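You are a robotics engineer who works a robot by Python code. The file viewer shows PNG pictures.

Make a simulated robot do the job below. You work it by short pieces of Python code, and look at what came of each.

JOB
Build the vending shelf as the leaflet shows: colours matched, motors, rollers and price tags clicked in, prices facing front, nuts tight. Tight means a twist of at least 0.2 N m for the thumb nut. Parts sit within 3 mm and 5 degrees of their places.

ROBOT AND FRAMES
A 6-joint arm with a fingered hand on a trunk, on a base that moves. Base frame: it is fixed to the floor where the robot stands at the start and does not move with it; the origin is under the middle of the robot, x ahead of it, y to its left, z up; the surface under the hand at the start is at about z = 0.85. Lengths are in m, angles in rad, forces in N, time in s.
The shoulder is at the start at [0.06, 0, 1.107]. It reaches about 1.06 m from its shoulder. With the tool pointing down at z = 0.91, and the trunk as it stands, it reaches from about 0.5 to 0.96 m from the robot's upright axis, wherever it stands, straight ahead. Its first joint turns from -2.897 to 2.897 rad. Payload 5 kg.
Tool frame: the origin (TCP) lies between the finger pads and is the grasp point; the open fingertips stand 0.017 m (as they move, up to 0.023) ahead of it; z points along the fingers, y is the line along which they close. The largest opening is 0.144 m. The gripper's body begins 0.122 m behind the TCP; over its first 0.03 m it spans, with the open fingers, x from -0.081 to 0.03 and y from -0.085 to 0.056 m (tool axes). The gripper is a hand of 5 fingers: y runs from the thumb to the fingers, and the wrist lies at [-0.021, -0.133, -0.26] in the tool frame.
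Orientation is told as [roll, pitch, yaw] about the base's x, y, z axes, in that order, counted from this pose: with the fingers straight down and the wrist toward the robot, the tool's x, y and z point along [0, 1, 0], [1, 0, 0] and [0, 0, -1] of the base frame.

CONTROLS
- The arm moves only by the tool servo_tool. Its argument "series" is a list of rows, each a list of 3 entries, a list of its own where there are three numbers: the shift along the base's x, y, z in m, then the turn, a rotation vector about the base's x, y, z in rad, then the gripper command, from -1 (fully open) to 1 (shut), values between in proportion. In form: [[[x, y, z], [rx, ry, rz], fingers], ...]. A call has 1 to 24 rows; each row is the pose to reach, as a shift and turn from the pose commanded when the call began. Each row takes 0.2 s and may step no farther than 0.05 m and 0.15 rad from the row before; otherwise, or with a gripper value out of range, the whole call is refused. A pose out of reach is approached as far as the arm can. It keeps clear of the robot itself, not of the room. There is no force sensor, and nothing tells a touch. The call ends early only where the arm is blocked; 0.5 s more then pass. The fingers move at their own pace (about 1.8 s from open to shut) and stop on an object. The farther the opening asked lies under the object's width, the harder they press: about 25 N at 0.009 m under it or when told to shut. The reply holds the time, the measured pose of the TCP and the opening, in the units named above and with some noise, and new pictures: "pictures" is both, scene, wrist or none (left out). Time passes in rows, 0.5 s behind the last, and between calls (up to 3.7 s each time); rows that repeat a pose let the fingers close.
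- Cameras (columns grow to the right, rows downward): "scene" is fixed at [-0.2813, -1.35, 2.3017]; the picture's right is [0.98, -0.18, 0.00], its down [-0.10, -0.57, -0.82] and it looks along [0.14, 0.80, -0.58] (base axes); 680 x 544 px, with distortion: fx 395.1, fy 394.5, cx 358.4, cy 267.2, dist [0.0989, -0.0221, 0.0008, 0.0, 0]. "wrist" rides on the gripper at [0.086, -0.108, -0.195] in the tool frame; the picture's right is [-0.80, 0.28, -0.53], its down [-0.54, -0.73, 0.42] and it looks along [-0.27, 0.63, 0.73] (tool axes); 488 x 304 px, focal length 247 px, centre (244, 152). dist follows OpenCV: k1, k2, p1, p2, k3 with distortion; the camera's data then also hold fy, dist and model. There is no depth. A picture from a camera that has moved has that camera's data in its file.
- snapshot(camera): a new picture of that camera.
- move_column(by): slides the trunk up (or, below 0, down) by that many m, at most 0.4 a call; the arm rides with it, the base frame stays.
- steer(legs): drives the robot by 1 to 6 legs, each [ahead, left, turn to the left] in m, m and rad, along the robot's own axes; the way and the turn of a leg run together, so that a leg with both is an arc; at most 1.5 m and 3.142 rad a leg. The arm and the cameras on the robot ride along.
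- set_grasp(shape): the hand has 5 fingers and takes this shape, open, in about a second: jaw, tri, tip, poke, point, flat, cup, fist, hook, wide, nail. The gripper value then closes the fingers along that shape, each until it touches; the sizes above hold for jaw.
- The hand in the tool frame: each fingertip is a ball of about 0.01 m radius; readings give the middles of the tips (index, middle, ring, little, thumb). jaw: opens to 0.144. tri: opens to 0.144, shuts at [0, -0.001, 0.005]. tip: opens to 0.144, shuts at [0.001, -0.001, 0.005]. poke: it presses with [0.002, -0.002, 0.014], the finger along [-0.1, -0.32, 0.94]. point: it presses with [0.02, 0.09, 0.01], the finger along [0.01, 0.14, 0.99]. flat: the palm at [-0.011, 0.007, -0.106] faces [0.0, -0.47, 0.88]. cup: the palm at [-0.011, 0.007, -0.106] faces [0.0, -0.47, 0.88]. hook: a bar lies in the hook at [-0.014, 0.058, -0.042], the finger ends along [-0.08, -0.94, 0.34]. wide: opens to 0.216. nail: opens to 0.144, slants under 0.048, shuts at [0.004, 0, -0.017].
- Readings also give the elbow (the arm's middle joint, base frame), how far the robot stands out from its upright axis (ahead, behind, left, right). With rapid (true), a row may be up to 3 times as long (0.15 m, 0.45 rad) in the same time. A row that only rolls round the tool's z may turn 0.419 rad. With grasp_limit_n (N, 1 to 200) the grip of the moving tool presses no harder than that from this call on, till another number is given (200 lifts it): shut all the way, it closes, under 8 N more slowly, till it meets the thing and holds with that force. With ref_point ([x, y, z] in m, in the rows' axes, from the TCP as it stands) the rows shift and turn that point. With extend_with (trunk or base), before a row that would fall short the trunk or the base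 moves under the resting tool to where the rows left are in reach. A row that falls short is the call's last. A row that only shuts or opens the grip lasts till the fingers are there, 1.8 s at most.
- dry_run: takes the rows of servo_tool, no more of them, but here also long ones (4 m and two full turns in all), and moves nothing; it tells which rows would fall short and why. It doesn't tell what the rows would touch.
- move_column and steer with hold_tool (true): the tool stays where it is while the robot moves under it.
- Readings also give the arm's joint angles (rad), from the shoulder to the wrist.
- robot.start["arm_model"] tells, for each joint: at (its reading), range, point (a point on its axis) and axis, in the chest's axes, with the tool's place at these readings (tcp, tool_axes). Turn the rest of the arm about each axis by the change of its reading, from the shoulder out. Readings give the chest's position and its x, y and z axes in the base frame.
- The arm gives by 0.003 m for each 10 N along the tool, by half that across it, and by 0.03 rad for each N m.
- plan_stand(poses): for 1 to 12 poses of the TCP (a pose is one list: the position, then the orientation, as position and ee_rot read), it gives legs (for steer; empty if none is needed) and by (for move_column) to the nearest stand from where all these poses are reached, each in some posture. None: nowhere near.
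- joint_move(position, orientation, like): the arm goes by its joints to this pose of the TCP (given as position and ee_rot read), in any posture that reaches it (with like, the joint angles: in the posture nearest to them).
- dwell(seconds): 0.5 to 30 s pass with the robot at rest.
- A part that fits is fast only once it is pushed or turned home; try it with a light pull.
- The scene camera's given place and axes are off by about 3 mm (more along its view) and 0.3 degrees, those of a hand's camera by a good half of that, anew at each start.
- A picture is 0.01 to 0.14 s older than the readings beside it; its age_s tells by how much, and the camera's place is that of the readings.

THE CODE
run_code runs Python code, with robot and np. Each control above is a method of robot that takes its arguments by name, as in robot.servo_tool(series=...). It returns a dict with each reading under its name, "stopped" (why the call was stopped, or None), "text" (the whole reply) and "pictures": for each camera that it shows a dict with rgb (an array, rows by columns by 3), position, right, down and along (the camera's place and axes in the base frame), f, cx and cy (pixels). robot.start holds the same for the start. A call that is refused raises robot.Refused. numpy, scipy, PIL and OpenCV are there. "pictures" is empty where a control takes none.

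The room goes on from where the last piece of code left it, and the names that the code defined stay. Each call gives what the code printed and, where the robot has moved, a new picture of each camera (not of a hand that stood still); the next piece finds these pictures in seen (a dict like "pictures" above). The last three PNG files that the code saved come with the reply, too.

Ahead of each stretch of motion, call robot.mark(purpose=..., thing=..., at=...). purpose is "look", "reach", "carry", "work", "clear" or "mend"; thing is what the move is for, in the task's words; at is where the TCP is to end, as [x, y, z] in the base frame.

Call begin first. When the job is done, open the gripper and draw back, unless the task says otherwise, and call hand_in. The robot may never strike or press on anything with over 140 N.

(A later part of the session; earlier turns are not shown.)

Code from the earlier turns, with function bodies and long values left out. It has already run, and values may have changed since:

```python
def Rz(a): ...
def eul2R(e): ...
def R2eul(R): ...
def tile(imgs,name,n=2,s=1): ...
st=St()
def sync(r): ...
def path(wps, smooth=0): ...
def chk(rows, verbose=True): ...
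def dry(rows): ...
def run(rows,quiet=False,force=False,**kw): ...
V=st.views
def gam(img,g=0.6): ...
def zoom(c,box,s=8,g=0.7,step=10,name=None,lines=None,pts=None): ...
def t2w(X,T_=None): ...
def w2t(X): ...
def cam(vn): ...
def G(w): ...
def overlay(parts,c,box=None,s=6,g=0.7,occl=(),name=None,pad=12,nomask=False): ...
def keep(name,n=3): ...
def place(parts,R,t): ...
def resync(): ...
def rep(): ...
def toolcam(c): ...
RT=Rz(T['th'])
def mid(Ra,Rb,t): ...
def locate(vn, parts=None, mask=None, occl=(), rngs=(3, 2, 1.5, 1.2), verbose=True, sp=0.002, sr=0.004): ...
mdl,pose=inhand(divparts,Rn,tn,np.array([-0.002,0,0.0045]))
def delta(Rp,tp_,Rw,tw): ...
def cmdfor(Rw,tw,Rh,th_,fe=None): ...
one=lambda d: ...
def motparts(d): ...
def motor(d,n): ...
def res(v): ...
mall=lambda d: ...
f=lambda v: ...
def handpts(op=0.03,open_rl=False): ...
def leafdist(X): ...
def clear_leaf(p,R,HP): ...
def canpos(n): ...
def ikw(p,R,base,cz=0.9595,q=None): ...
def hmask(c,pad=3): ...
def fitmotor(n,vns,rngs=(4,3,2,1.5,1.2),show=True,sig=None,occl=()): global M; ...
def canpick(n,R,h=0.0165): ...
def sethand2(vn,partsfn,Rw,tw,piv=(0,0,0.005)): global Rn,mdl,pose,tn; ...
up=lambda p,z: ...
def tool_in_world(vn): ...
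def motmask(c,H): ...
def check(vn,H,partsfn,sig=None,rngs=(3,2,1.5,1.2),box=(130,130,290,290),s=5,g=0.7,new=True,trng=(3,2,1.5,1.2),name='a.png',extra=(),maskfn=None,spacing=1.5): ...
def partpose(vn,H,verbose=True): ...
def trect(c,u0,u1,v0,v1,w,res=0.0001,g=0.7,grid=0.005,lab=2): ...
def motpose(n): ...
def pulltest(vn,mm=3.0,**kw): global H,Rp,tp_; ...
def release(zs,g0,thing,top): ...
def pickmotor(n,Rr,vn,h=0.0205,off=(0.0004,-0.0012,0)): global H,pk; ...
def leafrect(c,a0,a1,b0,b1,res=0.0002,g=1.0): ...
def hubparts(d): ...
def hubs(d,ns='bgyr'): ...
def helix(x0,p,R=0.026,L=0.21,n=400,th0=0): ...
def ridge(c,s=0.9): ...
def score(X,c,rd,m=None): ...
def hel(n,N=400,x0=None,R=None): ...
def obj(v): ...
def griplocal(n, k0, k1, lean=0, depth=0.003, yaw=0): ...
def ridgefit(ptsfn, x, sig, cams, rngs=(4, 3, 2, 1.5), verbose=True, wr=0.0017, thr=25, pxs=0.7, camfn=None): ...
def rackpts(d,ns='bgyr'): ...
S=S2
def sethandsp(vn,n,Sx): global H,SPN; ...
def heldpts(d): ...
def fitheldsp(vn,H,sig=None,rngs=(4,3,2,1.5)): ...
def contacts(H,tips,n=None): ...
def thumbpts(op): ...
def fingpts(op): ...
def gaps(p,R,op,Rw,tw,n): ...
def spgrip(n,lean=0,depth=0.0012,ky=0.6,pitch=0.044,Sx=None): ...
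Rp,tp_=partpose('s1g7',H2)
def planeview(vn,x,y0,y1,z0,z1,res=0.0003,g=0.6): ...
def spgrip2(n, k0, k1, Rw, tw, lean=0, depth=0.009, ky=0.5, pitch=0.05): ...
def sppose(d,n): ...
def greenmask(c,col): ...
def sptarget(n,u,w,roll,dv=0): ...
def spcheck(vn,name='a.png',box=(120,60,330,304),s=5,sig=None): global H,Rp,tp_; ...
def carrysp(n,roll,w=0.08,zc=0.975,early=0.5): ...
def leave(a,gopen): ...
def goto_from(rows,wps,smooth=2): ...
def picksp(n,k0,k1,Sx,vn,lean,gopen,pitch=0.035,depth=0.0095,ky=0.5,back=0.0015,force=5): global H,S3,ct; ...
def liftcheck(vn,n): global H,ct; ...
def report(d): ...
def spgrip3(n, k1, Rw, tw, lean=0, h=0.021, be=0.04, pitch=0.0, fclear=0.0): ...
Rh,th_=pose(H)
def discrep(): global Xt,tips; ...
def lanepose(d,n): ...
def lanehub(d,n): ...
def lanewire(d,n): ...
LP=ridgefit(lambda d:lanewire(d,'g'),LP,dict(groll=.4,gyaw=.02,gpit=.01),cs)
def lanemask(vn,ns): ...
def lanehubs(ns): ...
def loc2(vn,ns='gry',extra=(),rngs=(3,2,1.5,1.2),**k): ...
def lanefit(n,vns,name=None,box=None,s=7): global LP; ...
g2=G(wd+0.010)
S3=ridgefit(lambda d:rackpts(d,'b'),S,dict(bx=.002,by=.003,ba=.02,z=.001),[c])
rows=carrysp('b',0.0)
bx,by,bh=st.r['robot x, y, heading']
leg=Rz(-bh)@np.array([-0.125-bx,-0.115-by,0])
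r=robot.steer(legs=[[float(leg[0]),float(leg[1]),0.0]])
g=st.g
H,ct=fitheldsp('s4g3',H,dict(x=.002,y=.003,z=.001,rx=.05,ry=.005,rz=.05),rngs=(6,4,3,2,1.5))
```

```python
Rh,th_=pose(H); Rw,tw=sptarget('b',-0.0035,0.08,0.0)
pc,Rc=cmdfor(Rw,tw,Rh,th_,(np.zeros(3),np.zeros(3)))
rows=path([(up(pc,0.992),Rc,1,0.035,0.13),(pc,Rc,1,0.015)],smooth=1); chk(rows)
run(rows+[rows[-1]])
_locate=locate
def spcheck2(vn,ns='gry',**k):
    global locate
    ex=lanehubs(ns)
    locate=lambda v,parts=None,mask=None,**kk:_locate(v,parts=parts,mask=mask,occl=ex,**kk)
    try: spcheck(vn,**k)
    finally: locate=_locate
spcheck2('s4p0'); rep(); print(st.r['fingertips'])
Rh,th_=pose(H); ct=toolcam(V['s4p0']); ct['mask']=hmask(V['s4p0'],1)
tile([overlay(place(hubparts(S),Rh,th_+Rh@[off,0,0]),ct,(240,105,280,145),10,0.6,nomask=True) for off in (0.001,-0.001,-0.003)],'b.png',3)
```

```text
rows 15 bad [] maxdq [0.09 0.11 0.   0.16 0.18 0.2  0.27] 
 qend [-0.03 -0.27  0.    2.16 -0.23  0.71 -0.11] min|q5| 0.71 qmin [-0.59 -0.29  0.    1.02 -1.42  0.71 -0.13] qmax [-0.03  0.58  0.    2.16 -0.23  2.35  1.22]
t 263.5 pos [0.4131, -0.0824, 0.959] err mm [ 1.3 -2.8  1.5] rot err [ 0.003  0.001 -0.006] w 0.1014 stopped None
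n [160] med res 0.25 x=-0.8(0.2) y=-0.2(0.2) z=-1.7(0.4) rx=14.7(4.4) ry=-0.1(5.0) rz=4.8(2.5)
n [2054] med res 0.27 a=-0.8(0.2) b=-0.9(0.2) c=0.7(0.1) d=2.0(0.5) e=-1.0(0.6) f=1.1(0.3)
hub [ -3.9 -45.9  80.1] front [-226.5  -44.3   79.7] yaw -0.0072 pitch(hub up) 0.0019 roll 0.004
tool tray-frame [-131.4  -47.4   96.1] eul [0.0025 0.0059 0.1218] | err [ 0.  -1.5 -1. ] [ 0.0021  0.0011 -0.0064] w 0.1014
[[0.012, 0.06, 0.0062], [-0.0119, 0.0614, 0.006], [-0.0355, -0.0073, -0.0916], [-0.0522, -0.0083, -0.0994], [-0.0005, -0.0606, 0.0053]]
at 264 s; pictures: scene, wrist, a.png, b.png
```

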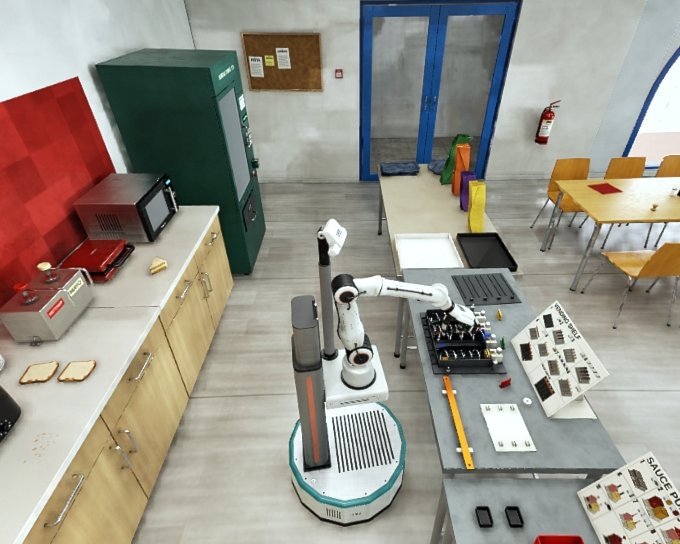

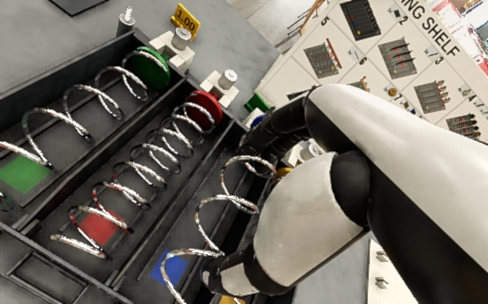

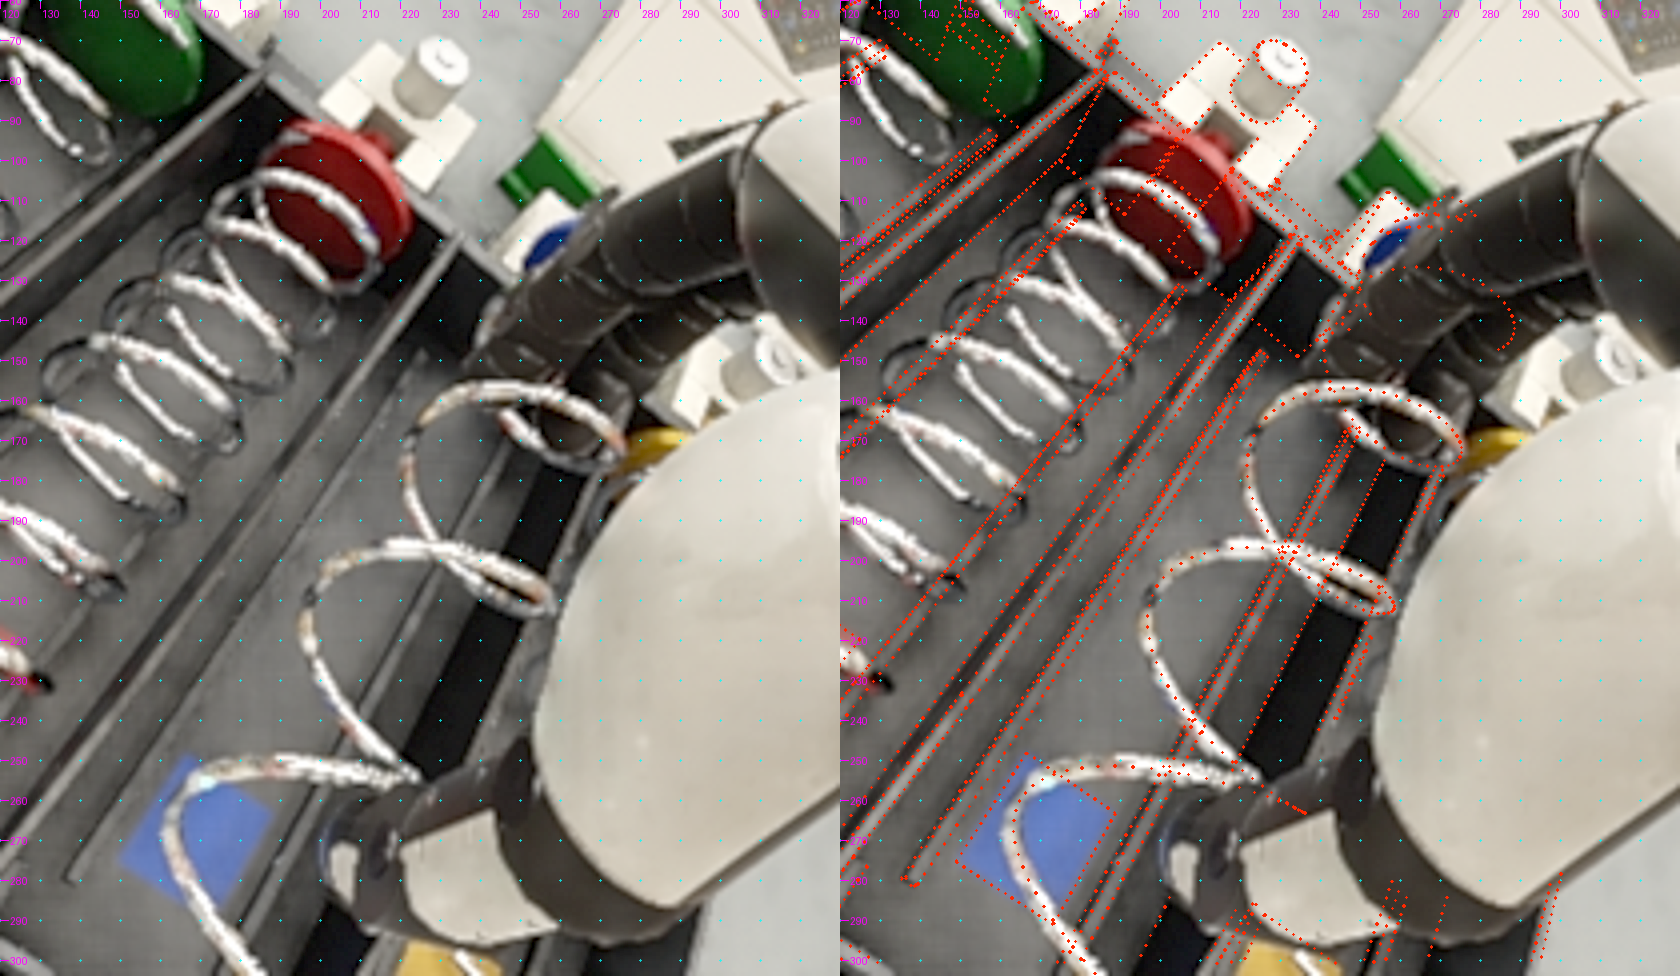

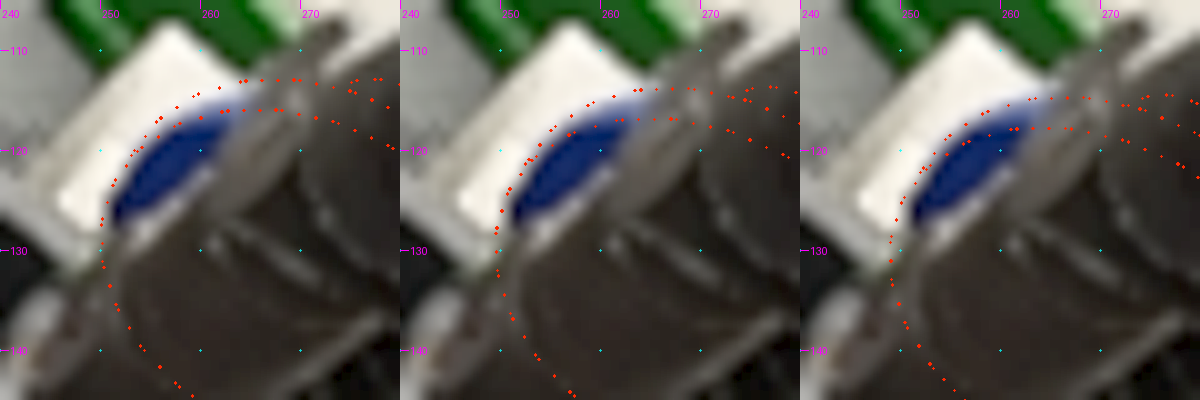

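```python
HOFF=-0.0013
Rw,tw=sptarget('b',-0.003,0.072,0.0,-0.0002)
pc,Rc=delta(Rp,tp_,Rw,tw)
run(path([(pc,Rc,1,0.005),(pc+[0,0,-0.022],Rc,1,0.0045)]))
spcheck2('s4p1',name=None); rep(); print(st.r['fingertips'])
cc=cam('s4p0'); X=np.concatenate([lanewire(LP,k)[0] for k in 'gr'])
tile([zoom(cc,(0,130,130,280),6,0.6),zoom(cc,(0,130,130,280),6,0.6,pts=X)],'a.png',2)
```

```text
t 265.5 pos [0.4132, -0.0787, 0.9285] err mm [-0.6 -1.1  0.9] rot err [ 0.006  0.    -0.003] w 0.1013 stopped None
n [131] med res 0.30 x=-0.6(0.3) y=-0.4(0.2) z=-1.9(0.5) rx=24.1(4.7) ry=0.0(5.0) rz=1.0(3.8)
n [1958] med res 0.29 a=-0.2(0.1) b=0.6(0.1) c=-1.2(0.1) d=1.1(0.5) e=-1.1(0.5) f=0.9(0.2)
hub [ -4.6 -41.1  48.8] front [-227.2  -42.3   51. ] yaw 0.0055 pitch(hub up) -0.0098 roll 0.001
tool tray-frame [-131.4  -45.7   67.9] eul [0.0018 0.0088 0.1307] | err [-1.7 -2.1  0.6] [ 0.0053  0.002  -0.0046] w 0.1013
[[0.012, 0.06, 0.0062], [-0.0119, 0.0614, 0.006], [-0.0355, -0.0073, -0.0916], [-0.0522, -0.0083, -0.0994], [-0.0006, -0.06, 0.0056]]
at 266 s; pictures: scene, wrist, a.png
```

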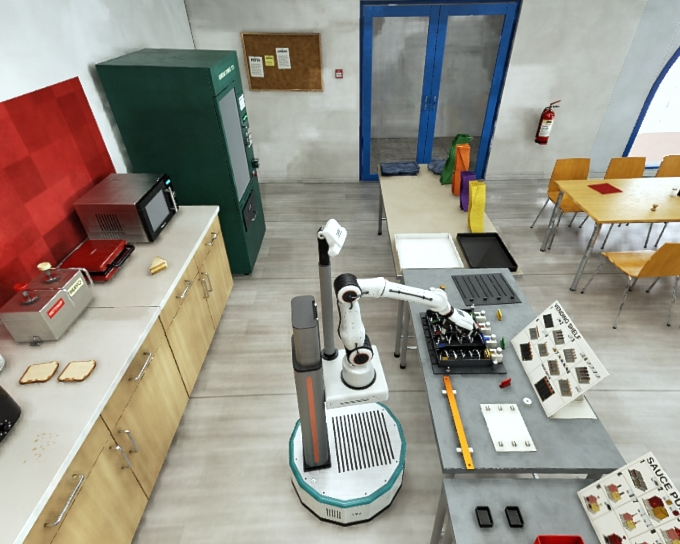

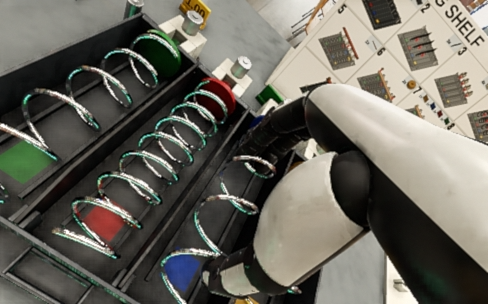

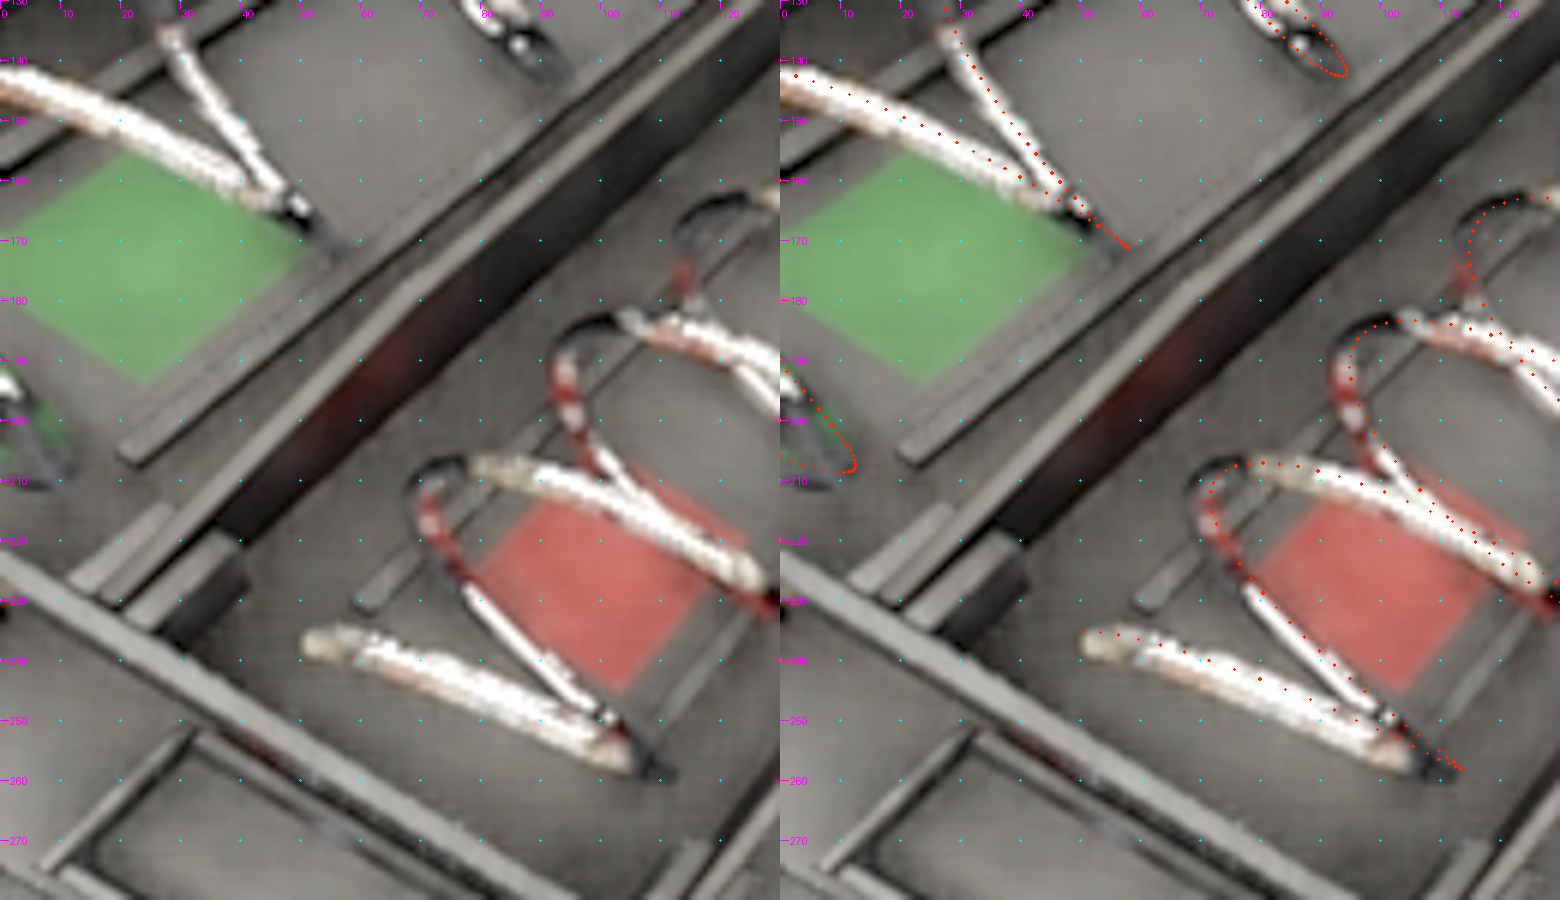

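```python
import inspect
print(st.p, R2eul(st.R), st.g)
print(LP)
```

```text
[ 0.4138 -0.0776  0.9276] [-0.0037  0.0075 -0.0086] 1.0
{'x0': 0.0066, 'gu': np.float64(-0.005068571869669774), 'gv': np.float64(0.0005102309985915546), 'gw': np.float64(0.027894671898994423), 'gyaw': np.float64(-0.0030981184443509835), 'gpit': np.float64(-0.0060492072045858335), 'groll': np.float64(-0.8055131877533809), 'ru': np.float64(-0.0011623804627631663), 'rv': np.float64(-0.00047138856602148857), 'rw': np.float64(0.02948427174650288), 'ryaw': np.float64(0.009099819198494624), 'rpit': np.float64(0.0018962198193246754), 'rroll': np.float64(-2.583080461138314), 'bu': -0.003, 'bv': 0.0, 'bw': 0.029, 'byaw': 0.0, 'bpit': 0.0, 'broll': 0.0, 'yu': -0.003, 'yv': 0.0, 'yw': 0.029, 'yyaw': 0.0, 'ypit': 0.0, 'yroll': 0.0}
at 266 s; pictures: none, as the robot has not moved
```

```python
from PIL import Image
r=robot.snapshot(camera='wrist'); im=r['pictures']['wrist']['rgb']
Image.fromarray(im).resize((488*3,304*3),Image.BICUBIC).save('w_now.png')
r=robot.snapshot(camera='scene'); im=r['pictures']['scene']['rgb']
Image.fromarray(im).resize((680*2,544*2),Image.BICUBIC).save('s_now.png')
```

```text
at 266 s; pictures: w_now.png, s_now.png
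```

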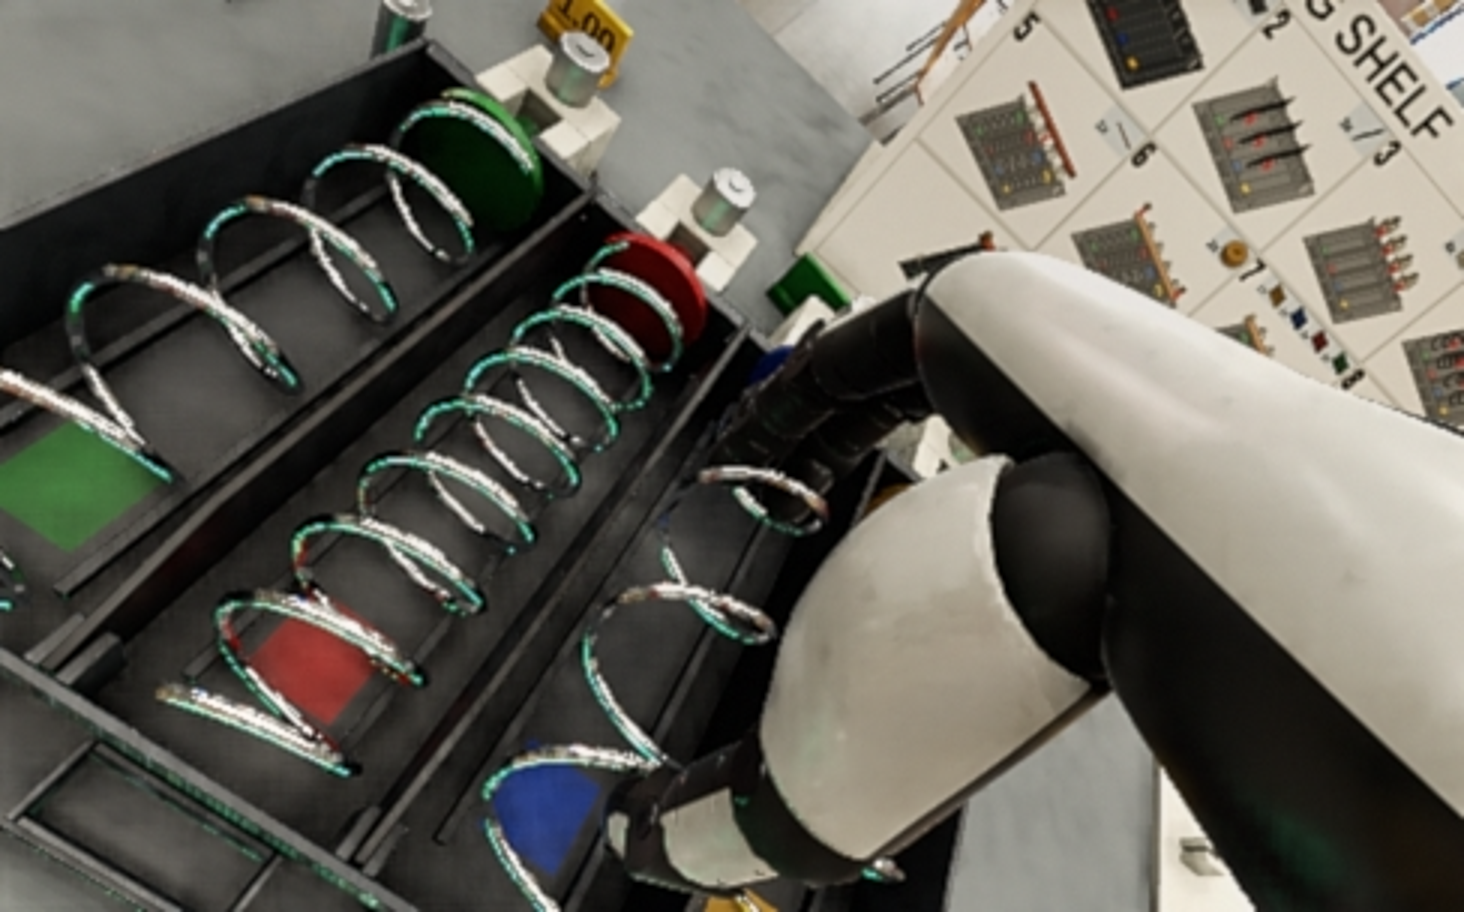

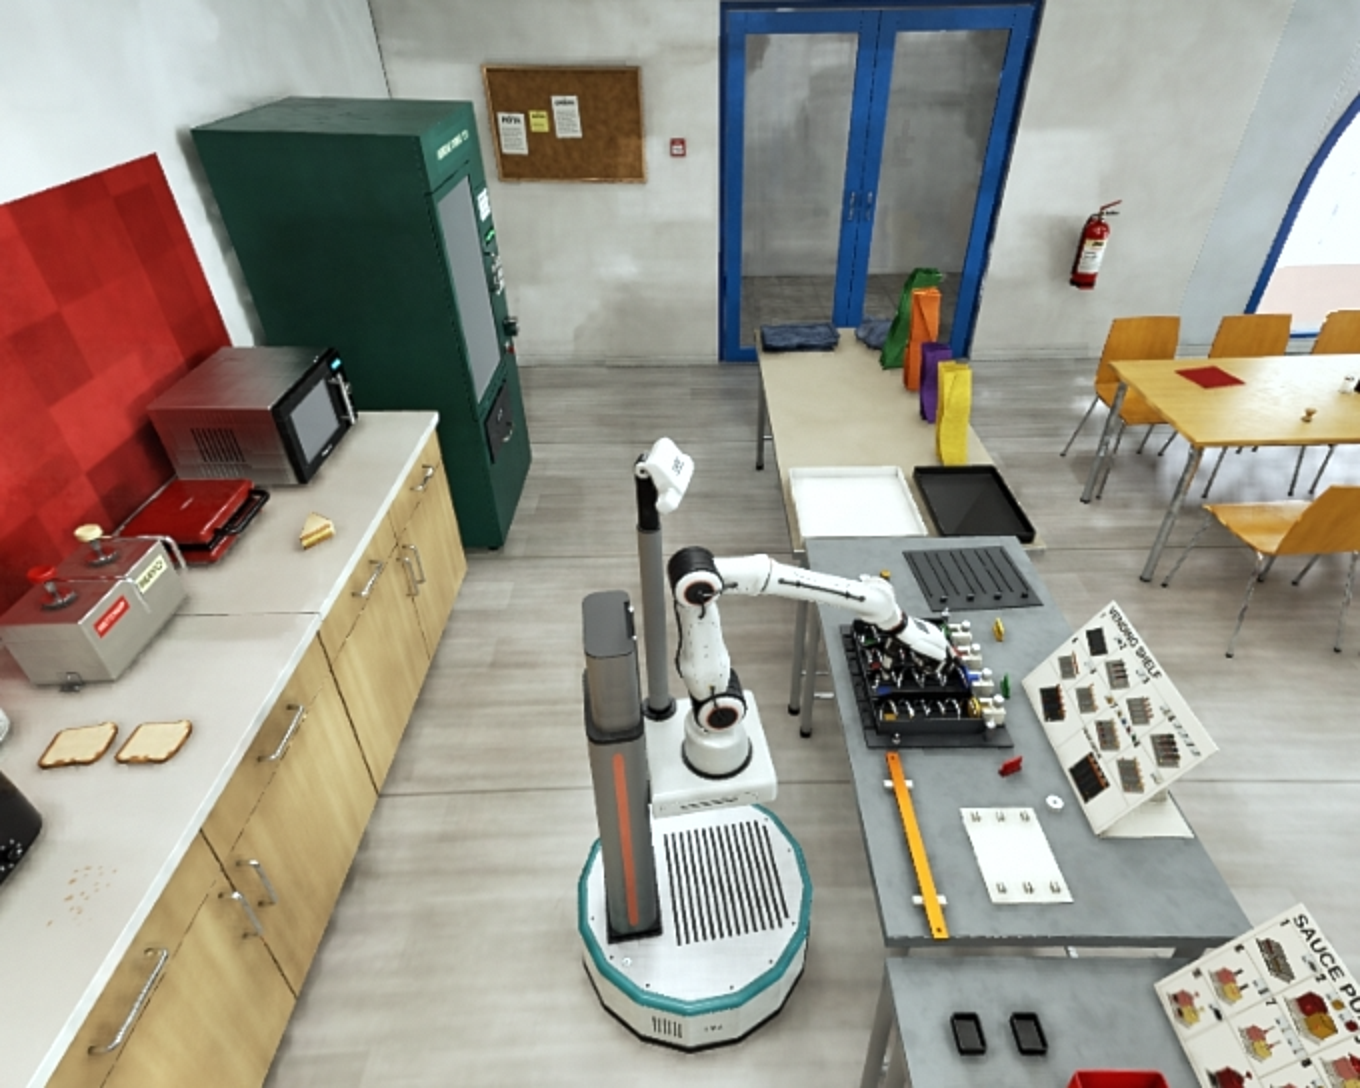

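```python
wps=[]
for u,w in [(-0.0022,0.044),(-0.002,0.0305)]:
    Rw,tw=sptarget('b',u,w,0.0); pc,Rc=delta(Rp,tp_,Rw,tw); wps.append((pc,Rc,1,0.006))
rows=path(wps); rows+=[rows[-1]]
robot.mark(purpose='carry',thing='blue spiral',at=[float(x) for x in rows[-1][0]])
run(rows)
spcheck2('s4p2')
```

```text
t 267.0 pos [0.4145, -0.0806, 0.9104] err mm [-1.6 -1.9  2.4] rot err [0.001 0.003 0.004] w 0.1008 stopped None
n [111] med res 0.22 x=0.1(0.3) y=-1.3(0.2) z=-2.0(0.5) rx=22.9(4.9) ry=0.3(5.0) rz=11.5(4.3)
n [1944] med res 0.32 a=-0.1(0.1) b=-0.9(0.1) c=0.2(0.1) d=1.0(0.5) e=-2.4(0.5) f=0.0(0.3)
hub [ -4.  -43.3  30.6] front [-226.6  -42.5   30.9] yaw -0.0034 pitch(hub up) -0.0012 roll -0.005
at 267 s; pictures: scene, wrist, a.png
```

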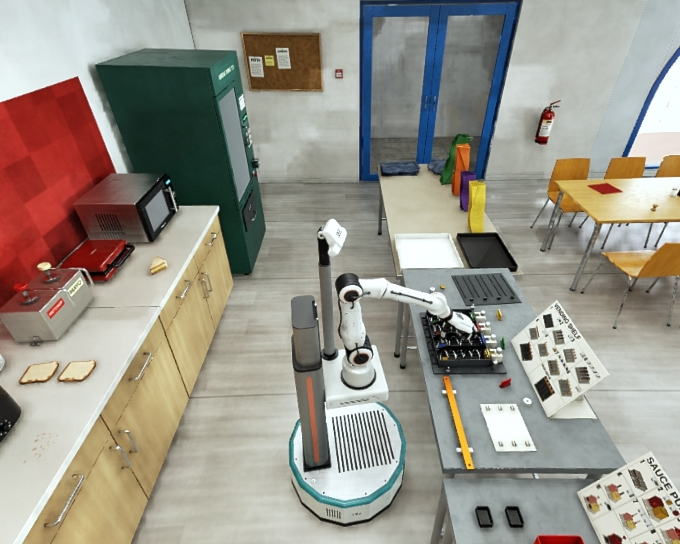

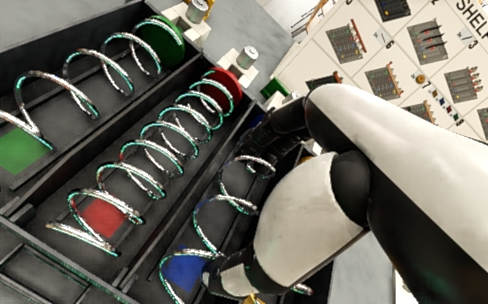

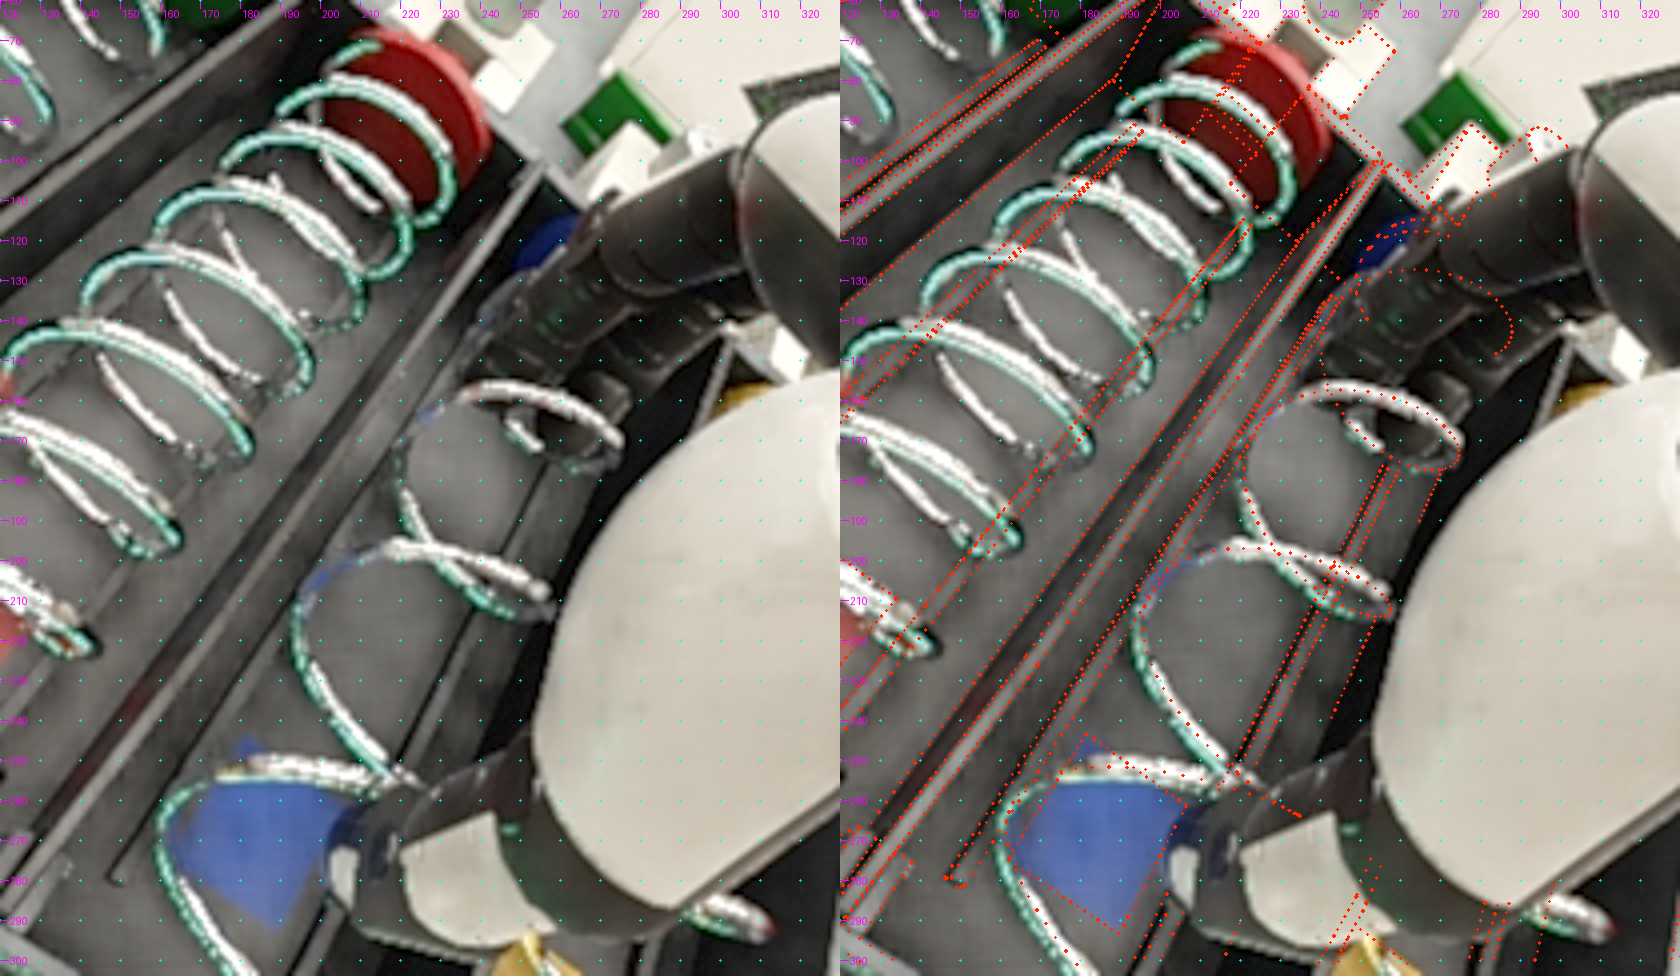

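```python
rows=path([(st.p+RT@np.array([0.0026,0.0006,0.0]),st.R,1,0.003)]); rows+=[rows[-1]]
robot.mark(purpose='carry',thing='blue spiral',at=[float(x) for x in rows[-1][0]])
run(rows)
spcheck2('s4p3',box=(200,70,300,190),s=9)
print(st.r['fingertips'])
Rn=eul2R(st.r['ee_rot']); print([(w2t(np.array(st.r['position'])+Rn@np.array(t))*1000).round(1) for t in st.r['fingertips']])
```

```text
t 267.9 pos [0.4163, -0.0808, 0.9095] err mm [-2.5 -2.4  1.5] rot err [-0.001  0.003  0.004] w 0.1012 stopped None
n [98] med res 0.20 x=0.6(0.3) y=-3.0(0.2) z=-2.1(0.5) rx=21.3(5.4) ry=0.6(5.0) rz=12.0(4.4)
n [1901] med res 0.30 a=-0.2(0.1) b=0.1(0.1) c=-1.1(0.1) d=0.5(0.5) e=-1.4(0.5) f=0.2(0.3)
hub [ -3.7 -42.4  31. ] front [-226.3  -41.6   30.4] yaw -0.0039 pitch(hub up) 0.0026 roll -0.005
[[0.0126, 0.0587, 0.0054], [-0.0124, 0.0598, 0.0054], [-0.0355, -0.0073, -0.0916], [-0.0522, -0.0083, -0.0994], [0.0006, -0.0632, 0.0039]]
[array([-70.3, -26.1,  43.6]), array([-65.9, -50.7,  43.8]), array([-129.3,  -81.9,  141. ]), array([-128.1,  -98.5,  149. ]), array([-189.6,  -54.3,   45.3])]
at 268 s; pictures: scene, wrist, a.png
```

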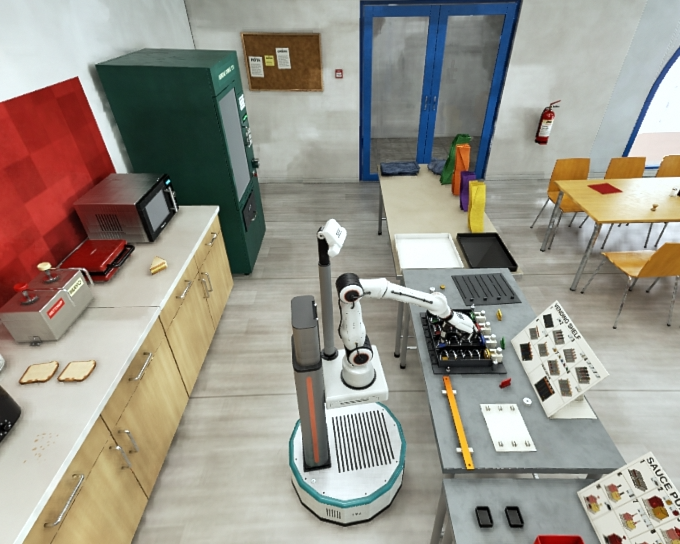

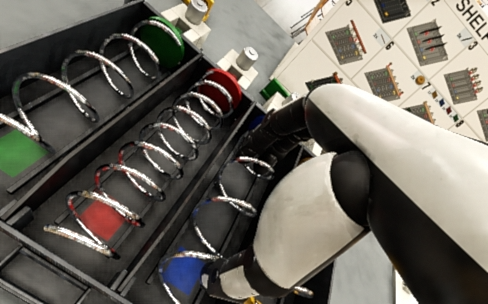

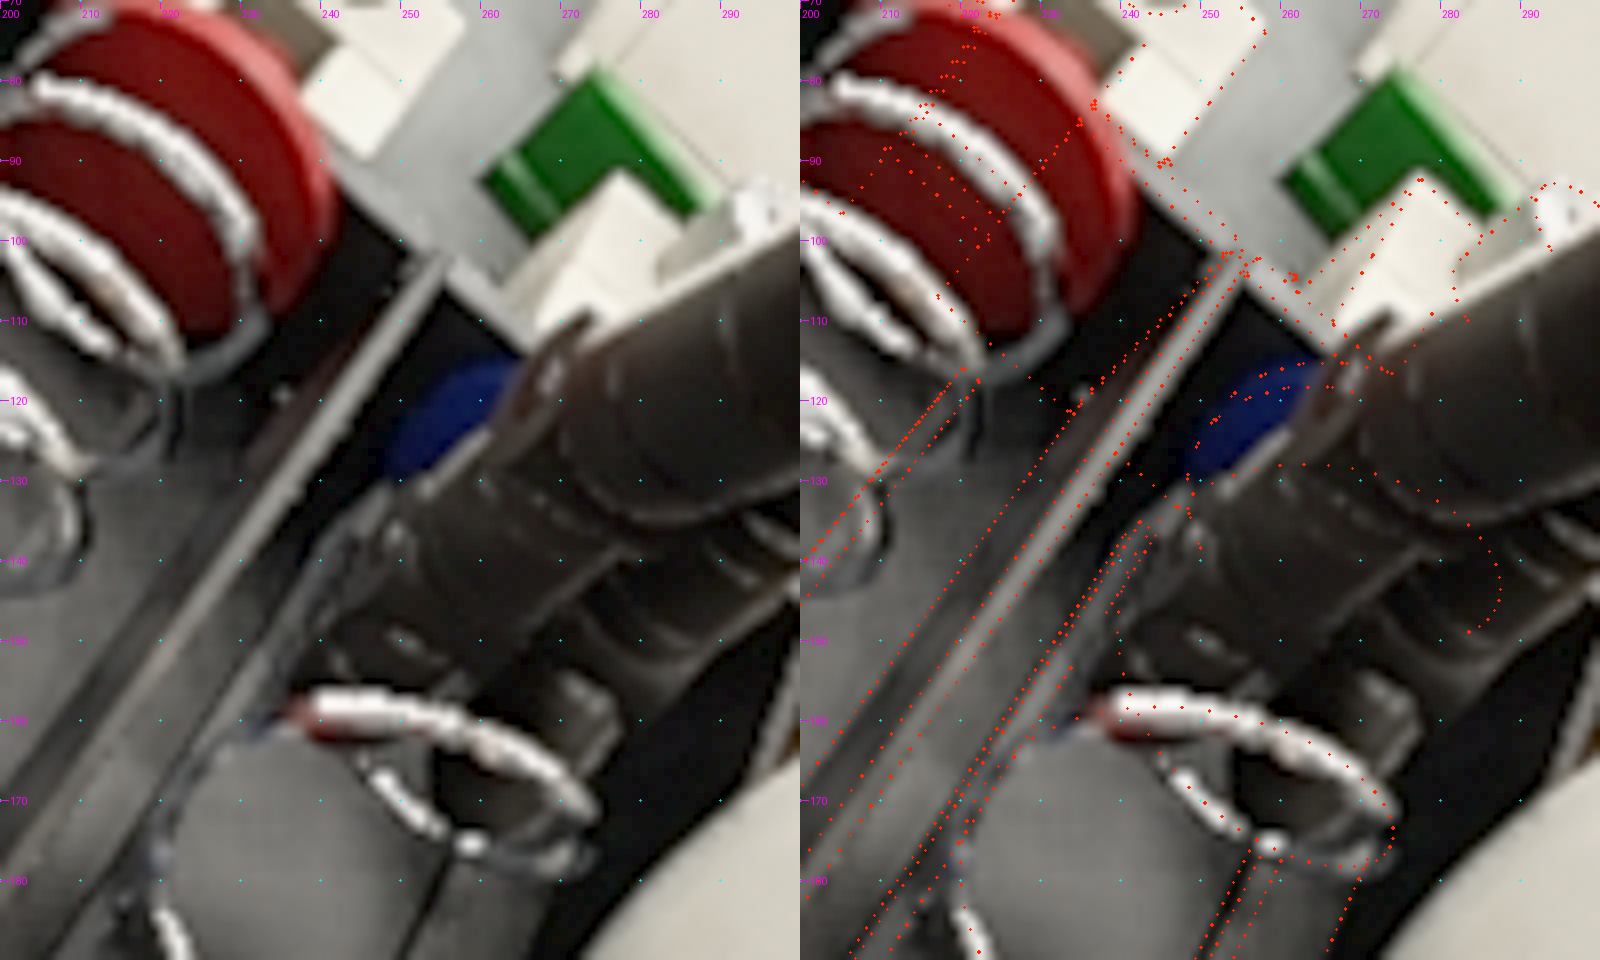

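```python
a=st.p-RT@np.array([0.0015,0,0])
rows=leave(a,G(0.119))
RPK=RT@eul2R([0,-0.3,0])
hov=t2w([-0.02,0.135,0.118])
rows2=goto_from(rows,[(rows[-1][0]+[0.004,0.006,0.035],None,None),(t2w([-0.06,0.05,0.125]),mid(st.R,RPK,0.6) if len(inspect.signature(mid).parameters)>2 else mid(st.R,RPK),None),(hov,RPK,None)],2)
print(len(rows2),len(rows))
for p,R,g in rows2: print((w2t(p)*1000).round(0),R2eul(R).round(2),round(g,2))
print(dry(rows2))
```

```text
7 4
[-116.  -29.   97.] [-0.01 -0.02 -0.02] -0.66
[-101.   -7.  112.] [-0.01 -0.07 -0.04] -0.66
[-82.  21. 119.] [-0.01 -0.12 -0.06] -0.66
[-63.  50. 122.] [-0.01 -0.17 -0.09] -0.66
[-47.  78. 122.] [-0.01 -0.22 -0.11] -0.66
[-33. 107. 120.] [-0.   -0.26 -0.13] -0.66
[-20. 135. 118.] [ 0.   -0.3  -0.14] -0.66
True
at 268 s; pictures: scene, wrist
```

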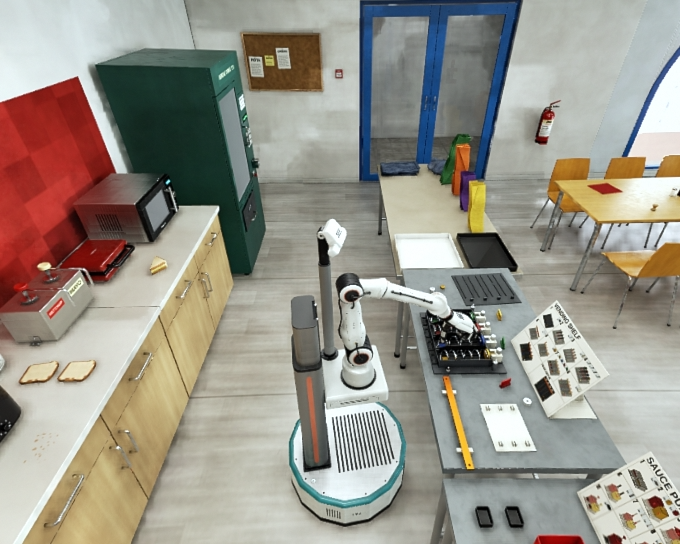

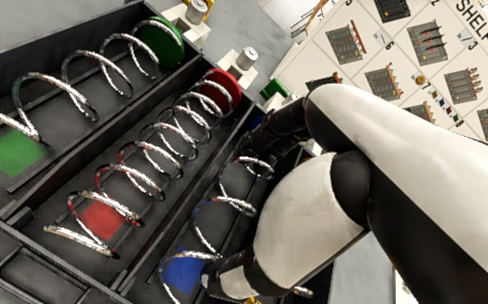

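```python
rows1=rows+rows2[:1]
robot.mark(purpose='clear',thing='blue spiral',at=[float(x) for x in rows1[-1][0]])
run(rows1,grasp_limit_n=5)
keep('s4p4')
robot.mark(purpose='mend',thing='green spiral',at=[float(x) for x in hov])
run(rows2[1:])
r=robot.set_grasp(shape='poke'); st.r=r; print(r['text']); st.g=-1
keep('k0')
Image.fromarray(gam(V['s4p4']['rgb'],0.7)).resize((488*3,304*3),Image.BICUBIC).save('a.png')
Image.fromarray(gam(V['k0']['rgb'],0.7)).resize((488*3,304*3),Image.BICUBIC).save('b.png')
```

```text
t 270.1 pos [0.4283, -0.067, 0.959] err mm [-0.8 -2.3  1.9] rot err [-0.005  0.005  0.001] w 0.1178 stopped None
t 272.4 pos [0.5475, 0.0805, 0.9774] err mm [-0.5 -2.9 -0.9] rot err [0.002 0.004 0.001] w 0.1178 stopped None
time_s: 274.0
position: [0.5472, 0.0805, 0.9778]
ee_rot: [0.001, -0.296, -0.143]
gripper_width: 0.0
shape: poke
fingertips: [[0.0024, 0.0043, 0.0062], [-0.0127, -0.005, -0.0634], [-0.0351, -0.0112, -0.071], [-0.0543, -0.0123, -0.0803], [0.0139, -0.0018, -0.054]]
joint angles: [-0.456, 0.059, 0.0, 1.909, -1.185, 0.654, 1.15]
elbow: [-0.0121, -0.0847, 1.3108]
trunk travel left (down, up): [-0.37, 0.22]
robot x, y, heading: [-0.1249, -0.1109, 0.002]
stands out: [0.722, 0.319, 0.323, 0.319]
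chest position: [-0.1254, -0.1106, 0.9619]
chest axes: [[1.0, -0.0004, -0.0007], [0.0004, 1.0, -0.0009], [0.0007, 0.0009, 1.0]]
at 274 s; pictures: scene, wrist, a.png, b.png
```

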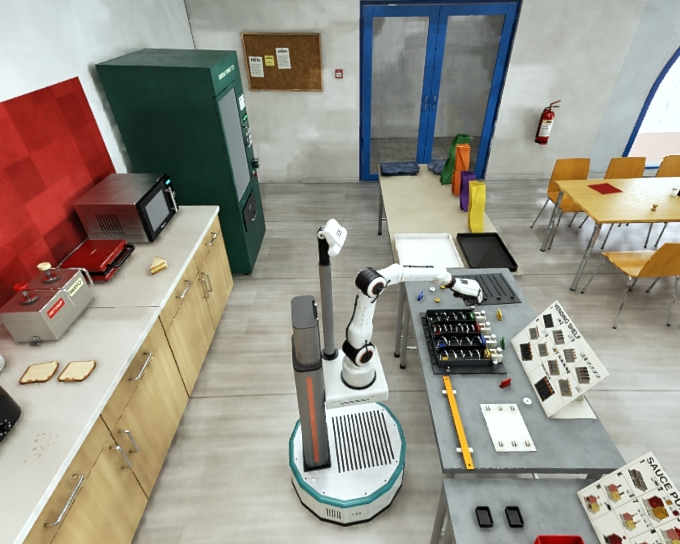

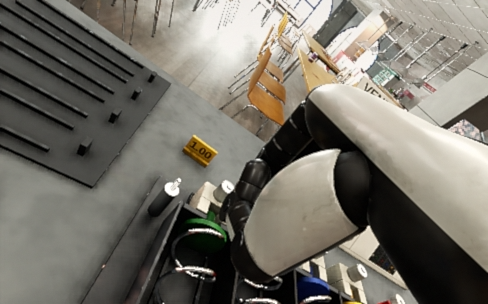

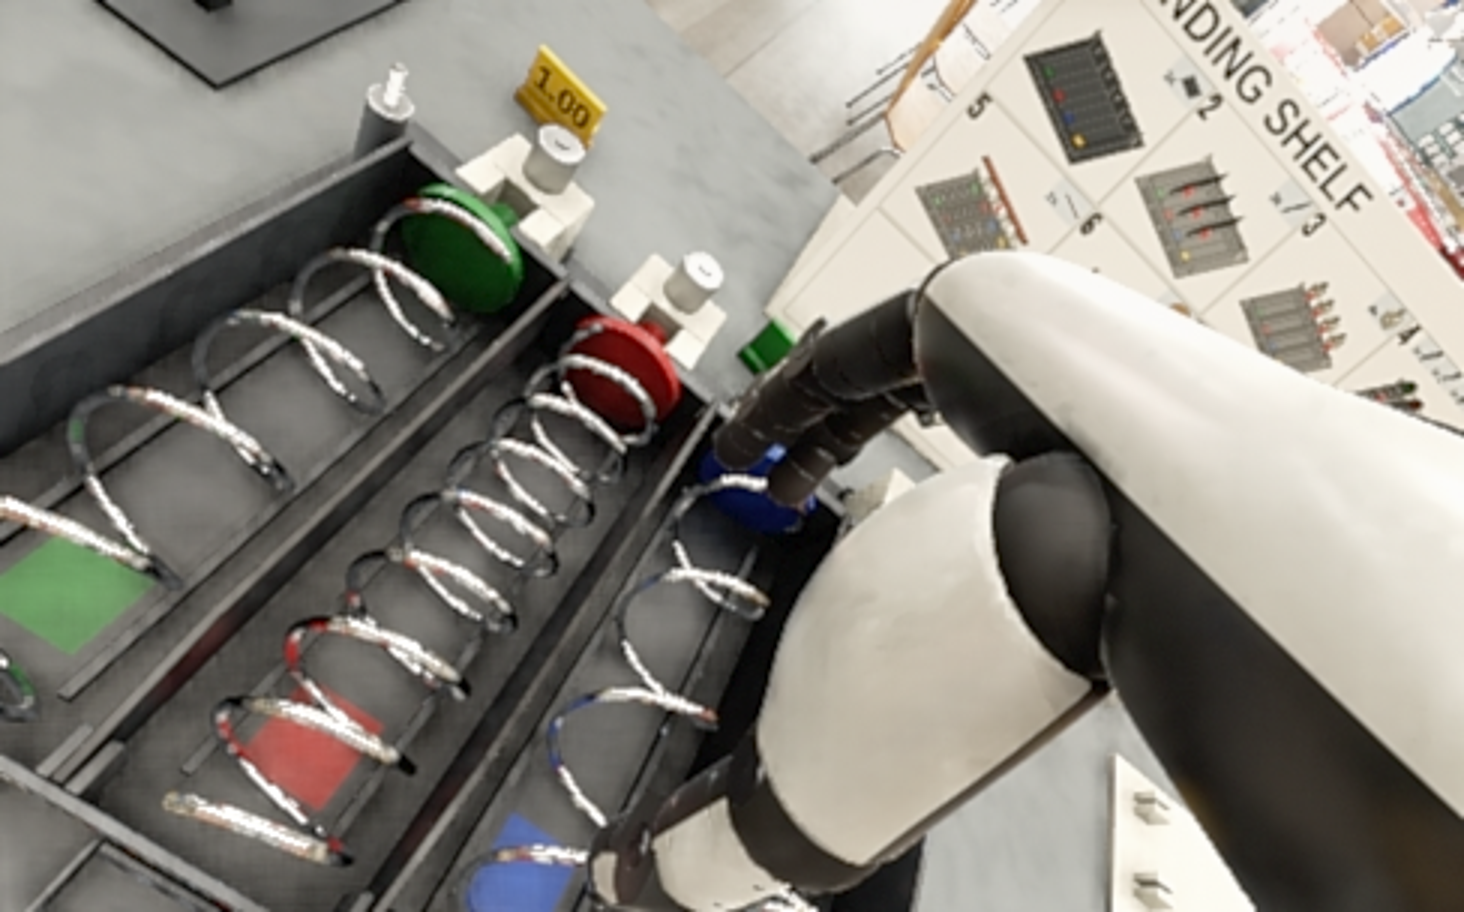

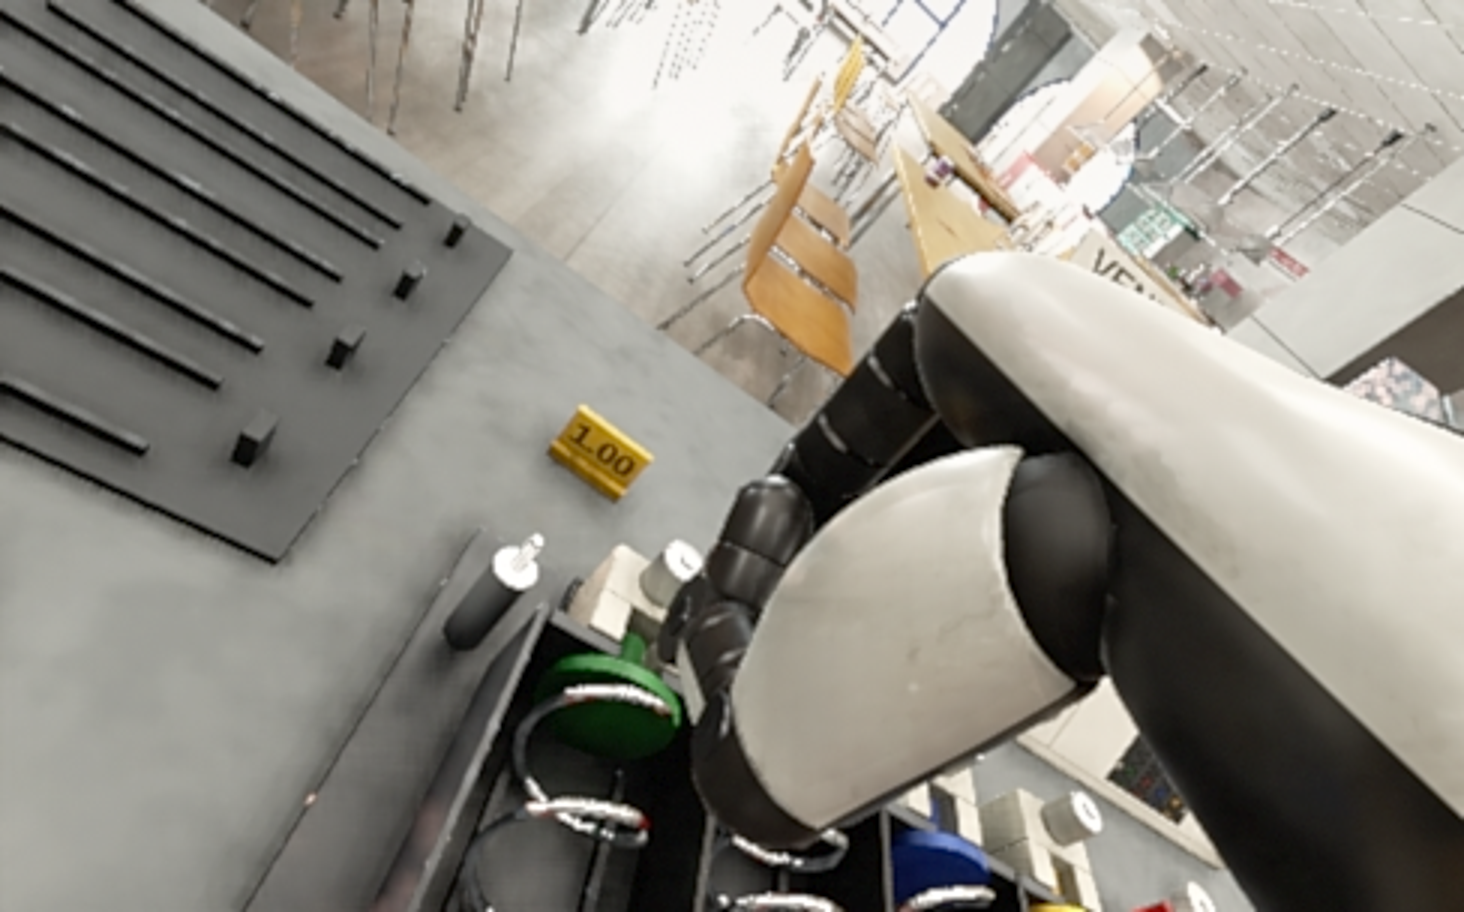

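```python
tile([zoom(V['k0'],(165,170,245,260),10,0.6),zoom(V['k0'],(280,245,390,304),8,0.6)],'a.png',2)
tile([zoom(V['s4p4'],(125,35,205,115),10,0.6),zoom(V['s4p4'],(180,80,280,185),8,0.6)],'b.png',2)
print(S)
```

```text
{'dr': np.float64(0.028207501939818577), 'dt': np.float64(0.006793059561175377), 'sr': np.float64(0.009241266690506464), 'sl': np.float64(0.02943044745753596), 'z': 0.885, 'ba': np.float64(-1.663964182842913), 'bx': np.float64(0.6341626194185311), 'by': np.float64(0.24987556982636125), 'ga': np.float64(-1.646387242987395), 'gx': np.float64(0.712295876666589), 'gy': np.float64(0.24539742993015357), 'ya': np.float64(-1.6413339877895121), 'yx': np.float64(0.7897910527667258), 'yy': np.float64(0.23805696763677675), 'ra': np.float64(-1.6415086661569296), 'rx': np.float64(0.8666485610396015), 'ry': np.float64(0.2331521742899185), 'hr': np.float64(0.026944131620615364), 'x0': 0.0066}
at 274 s; pictures: a.png, b.png
```

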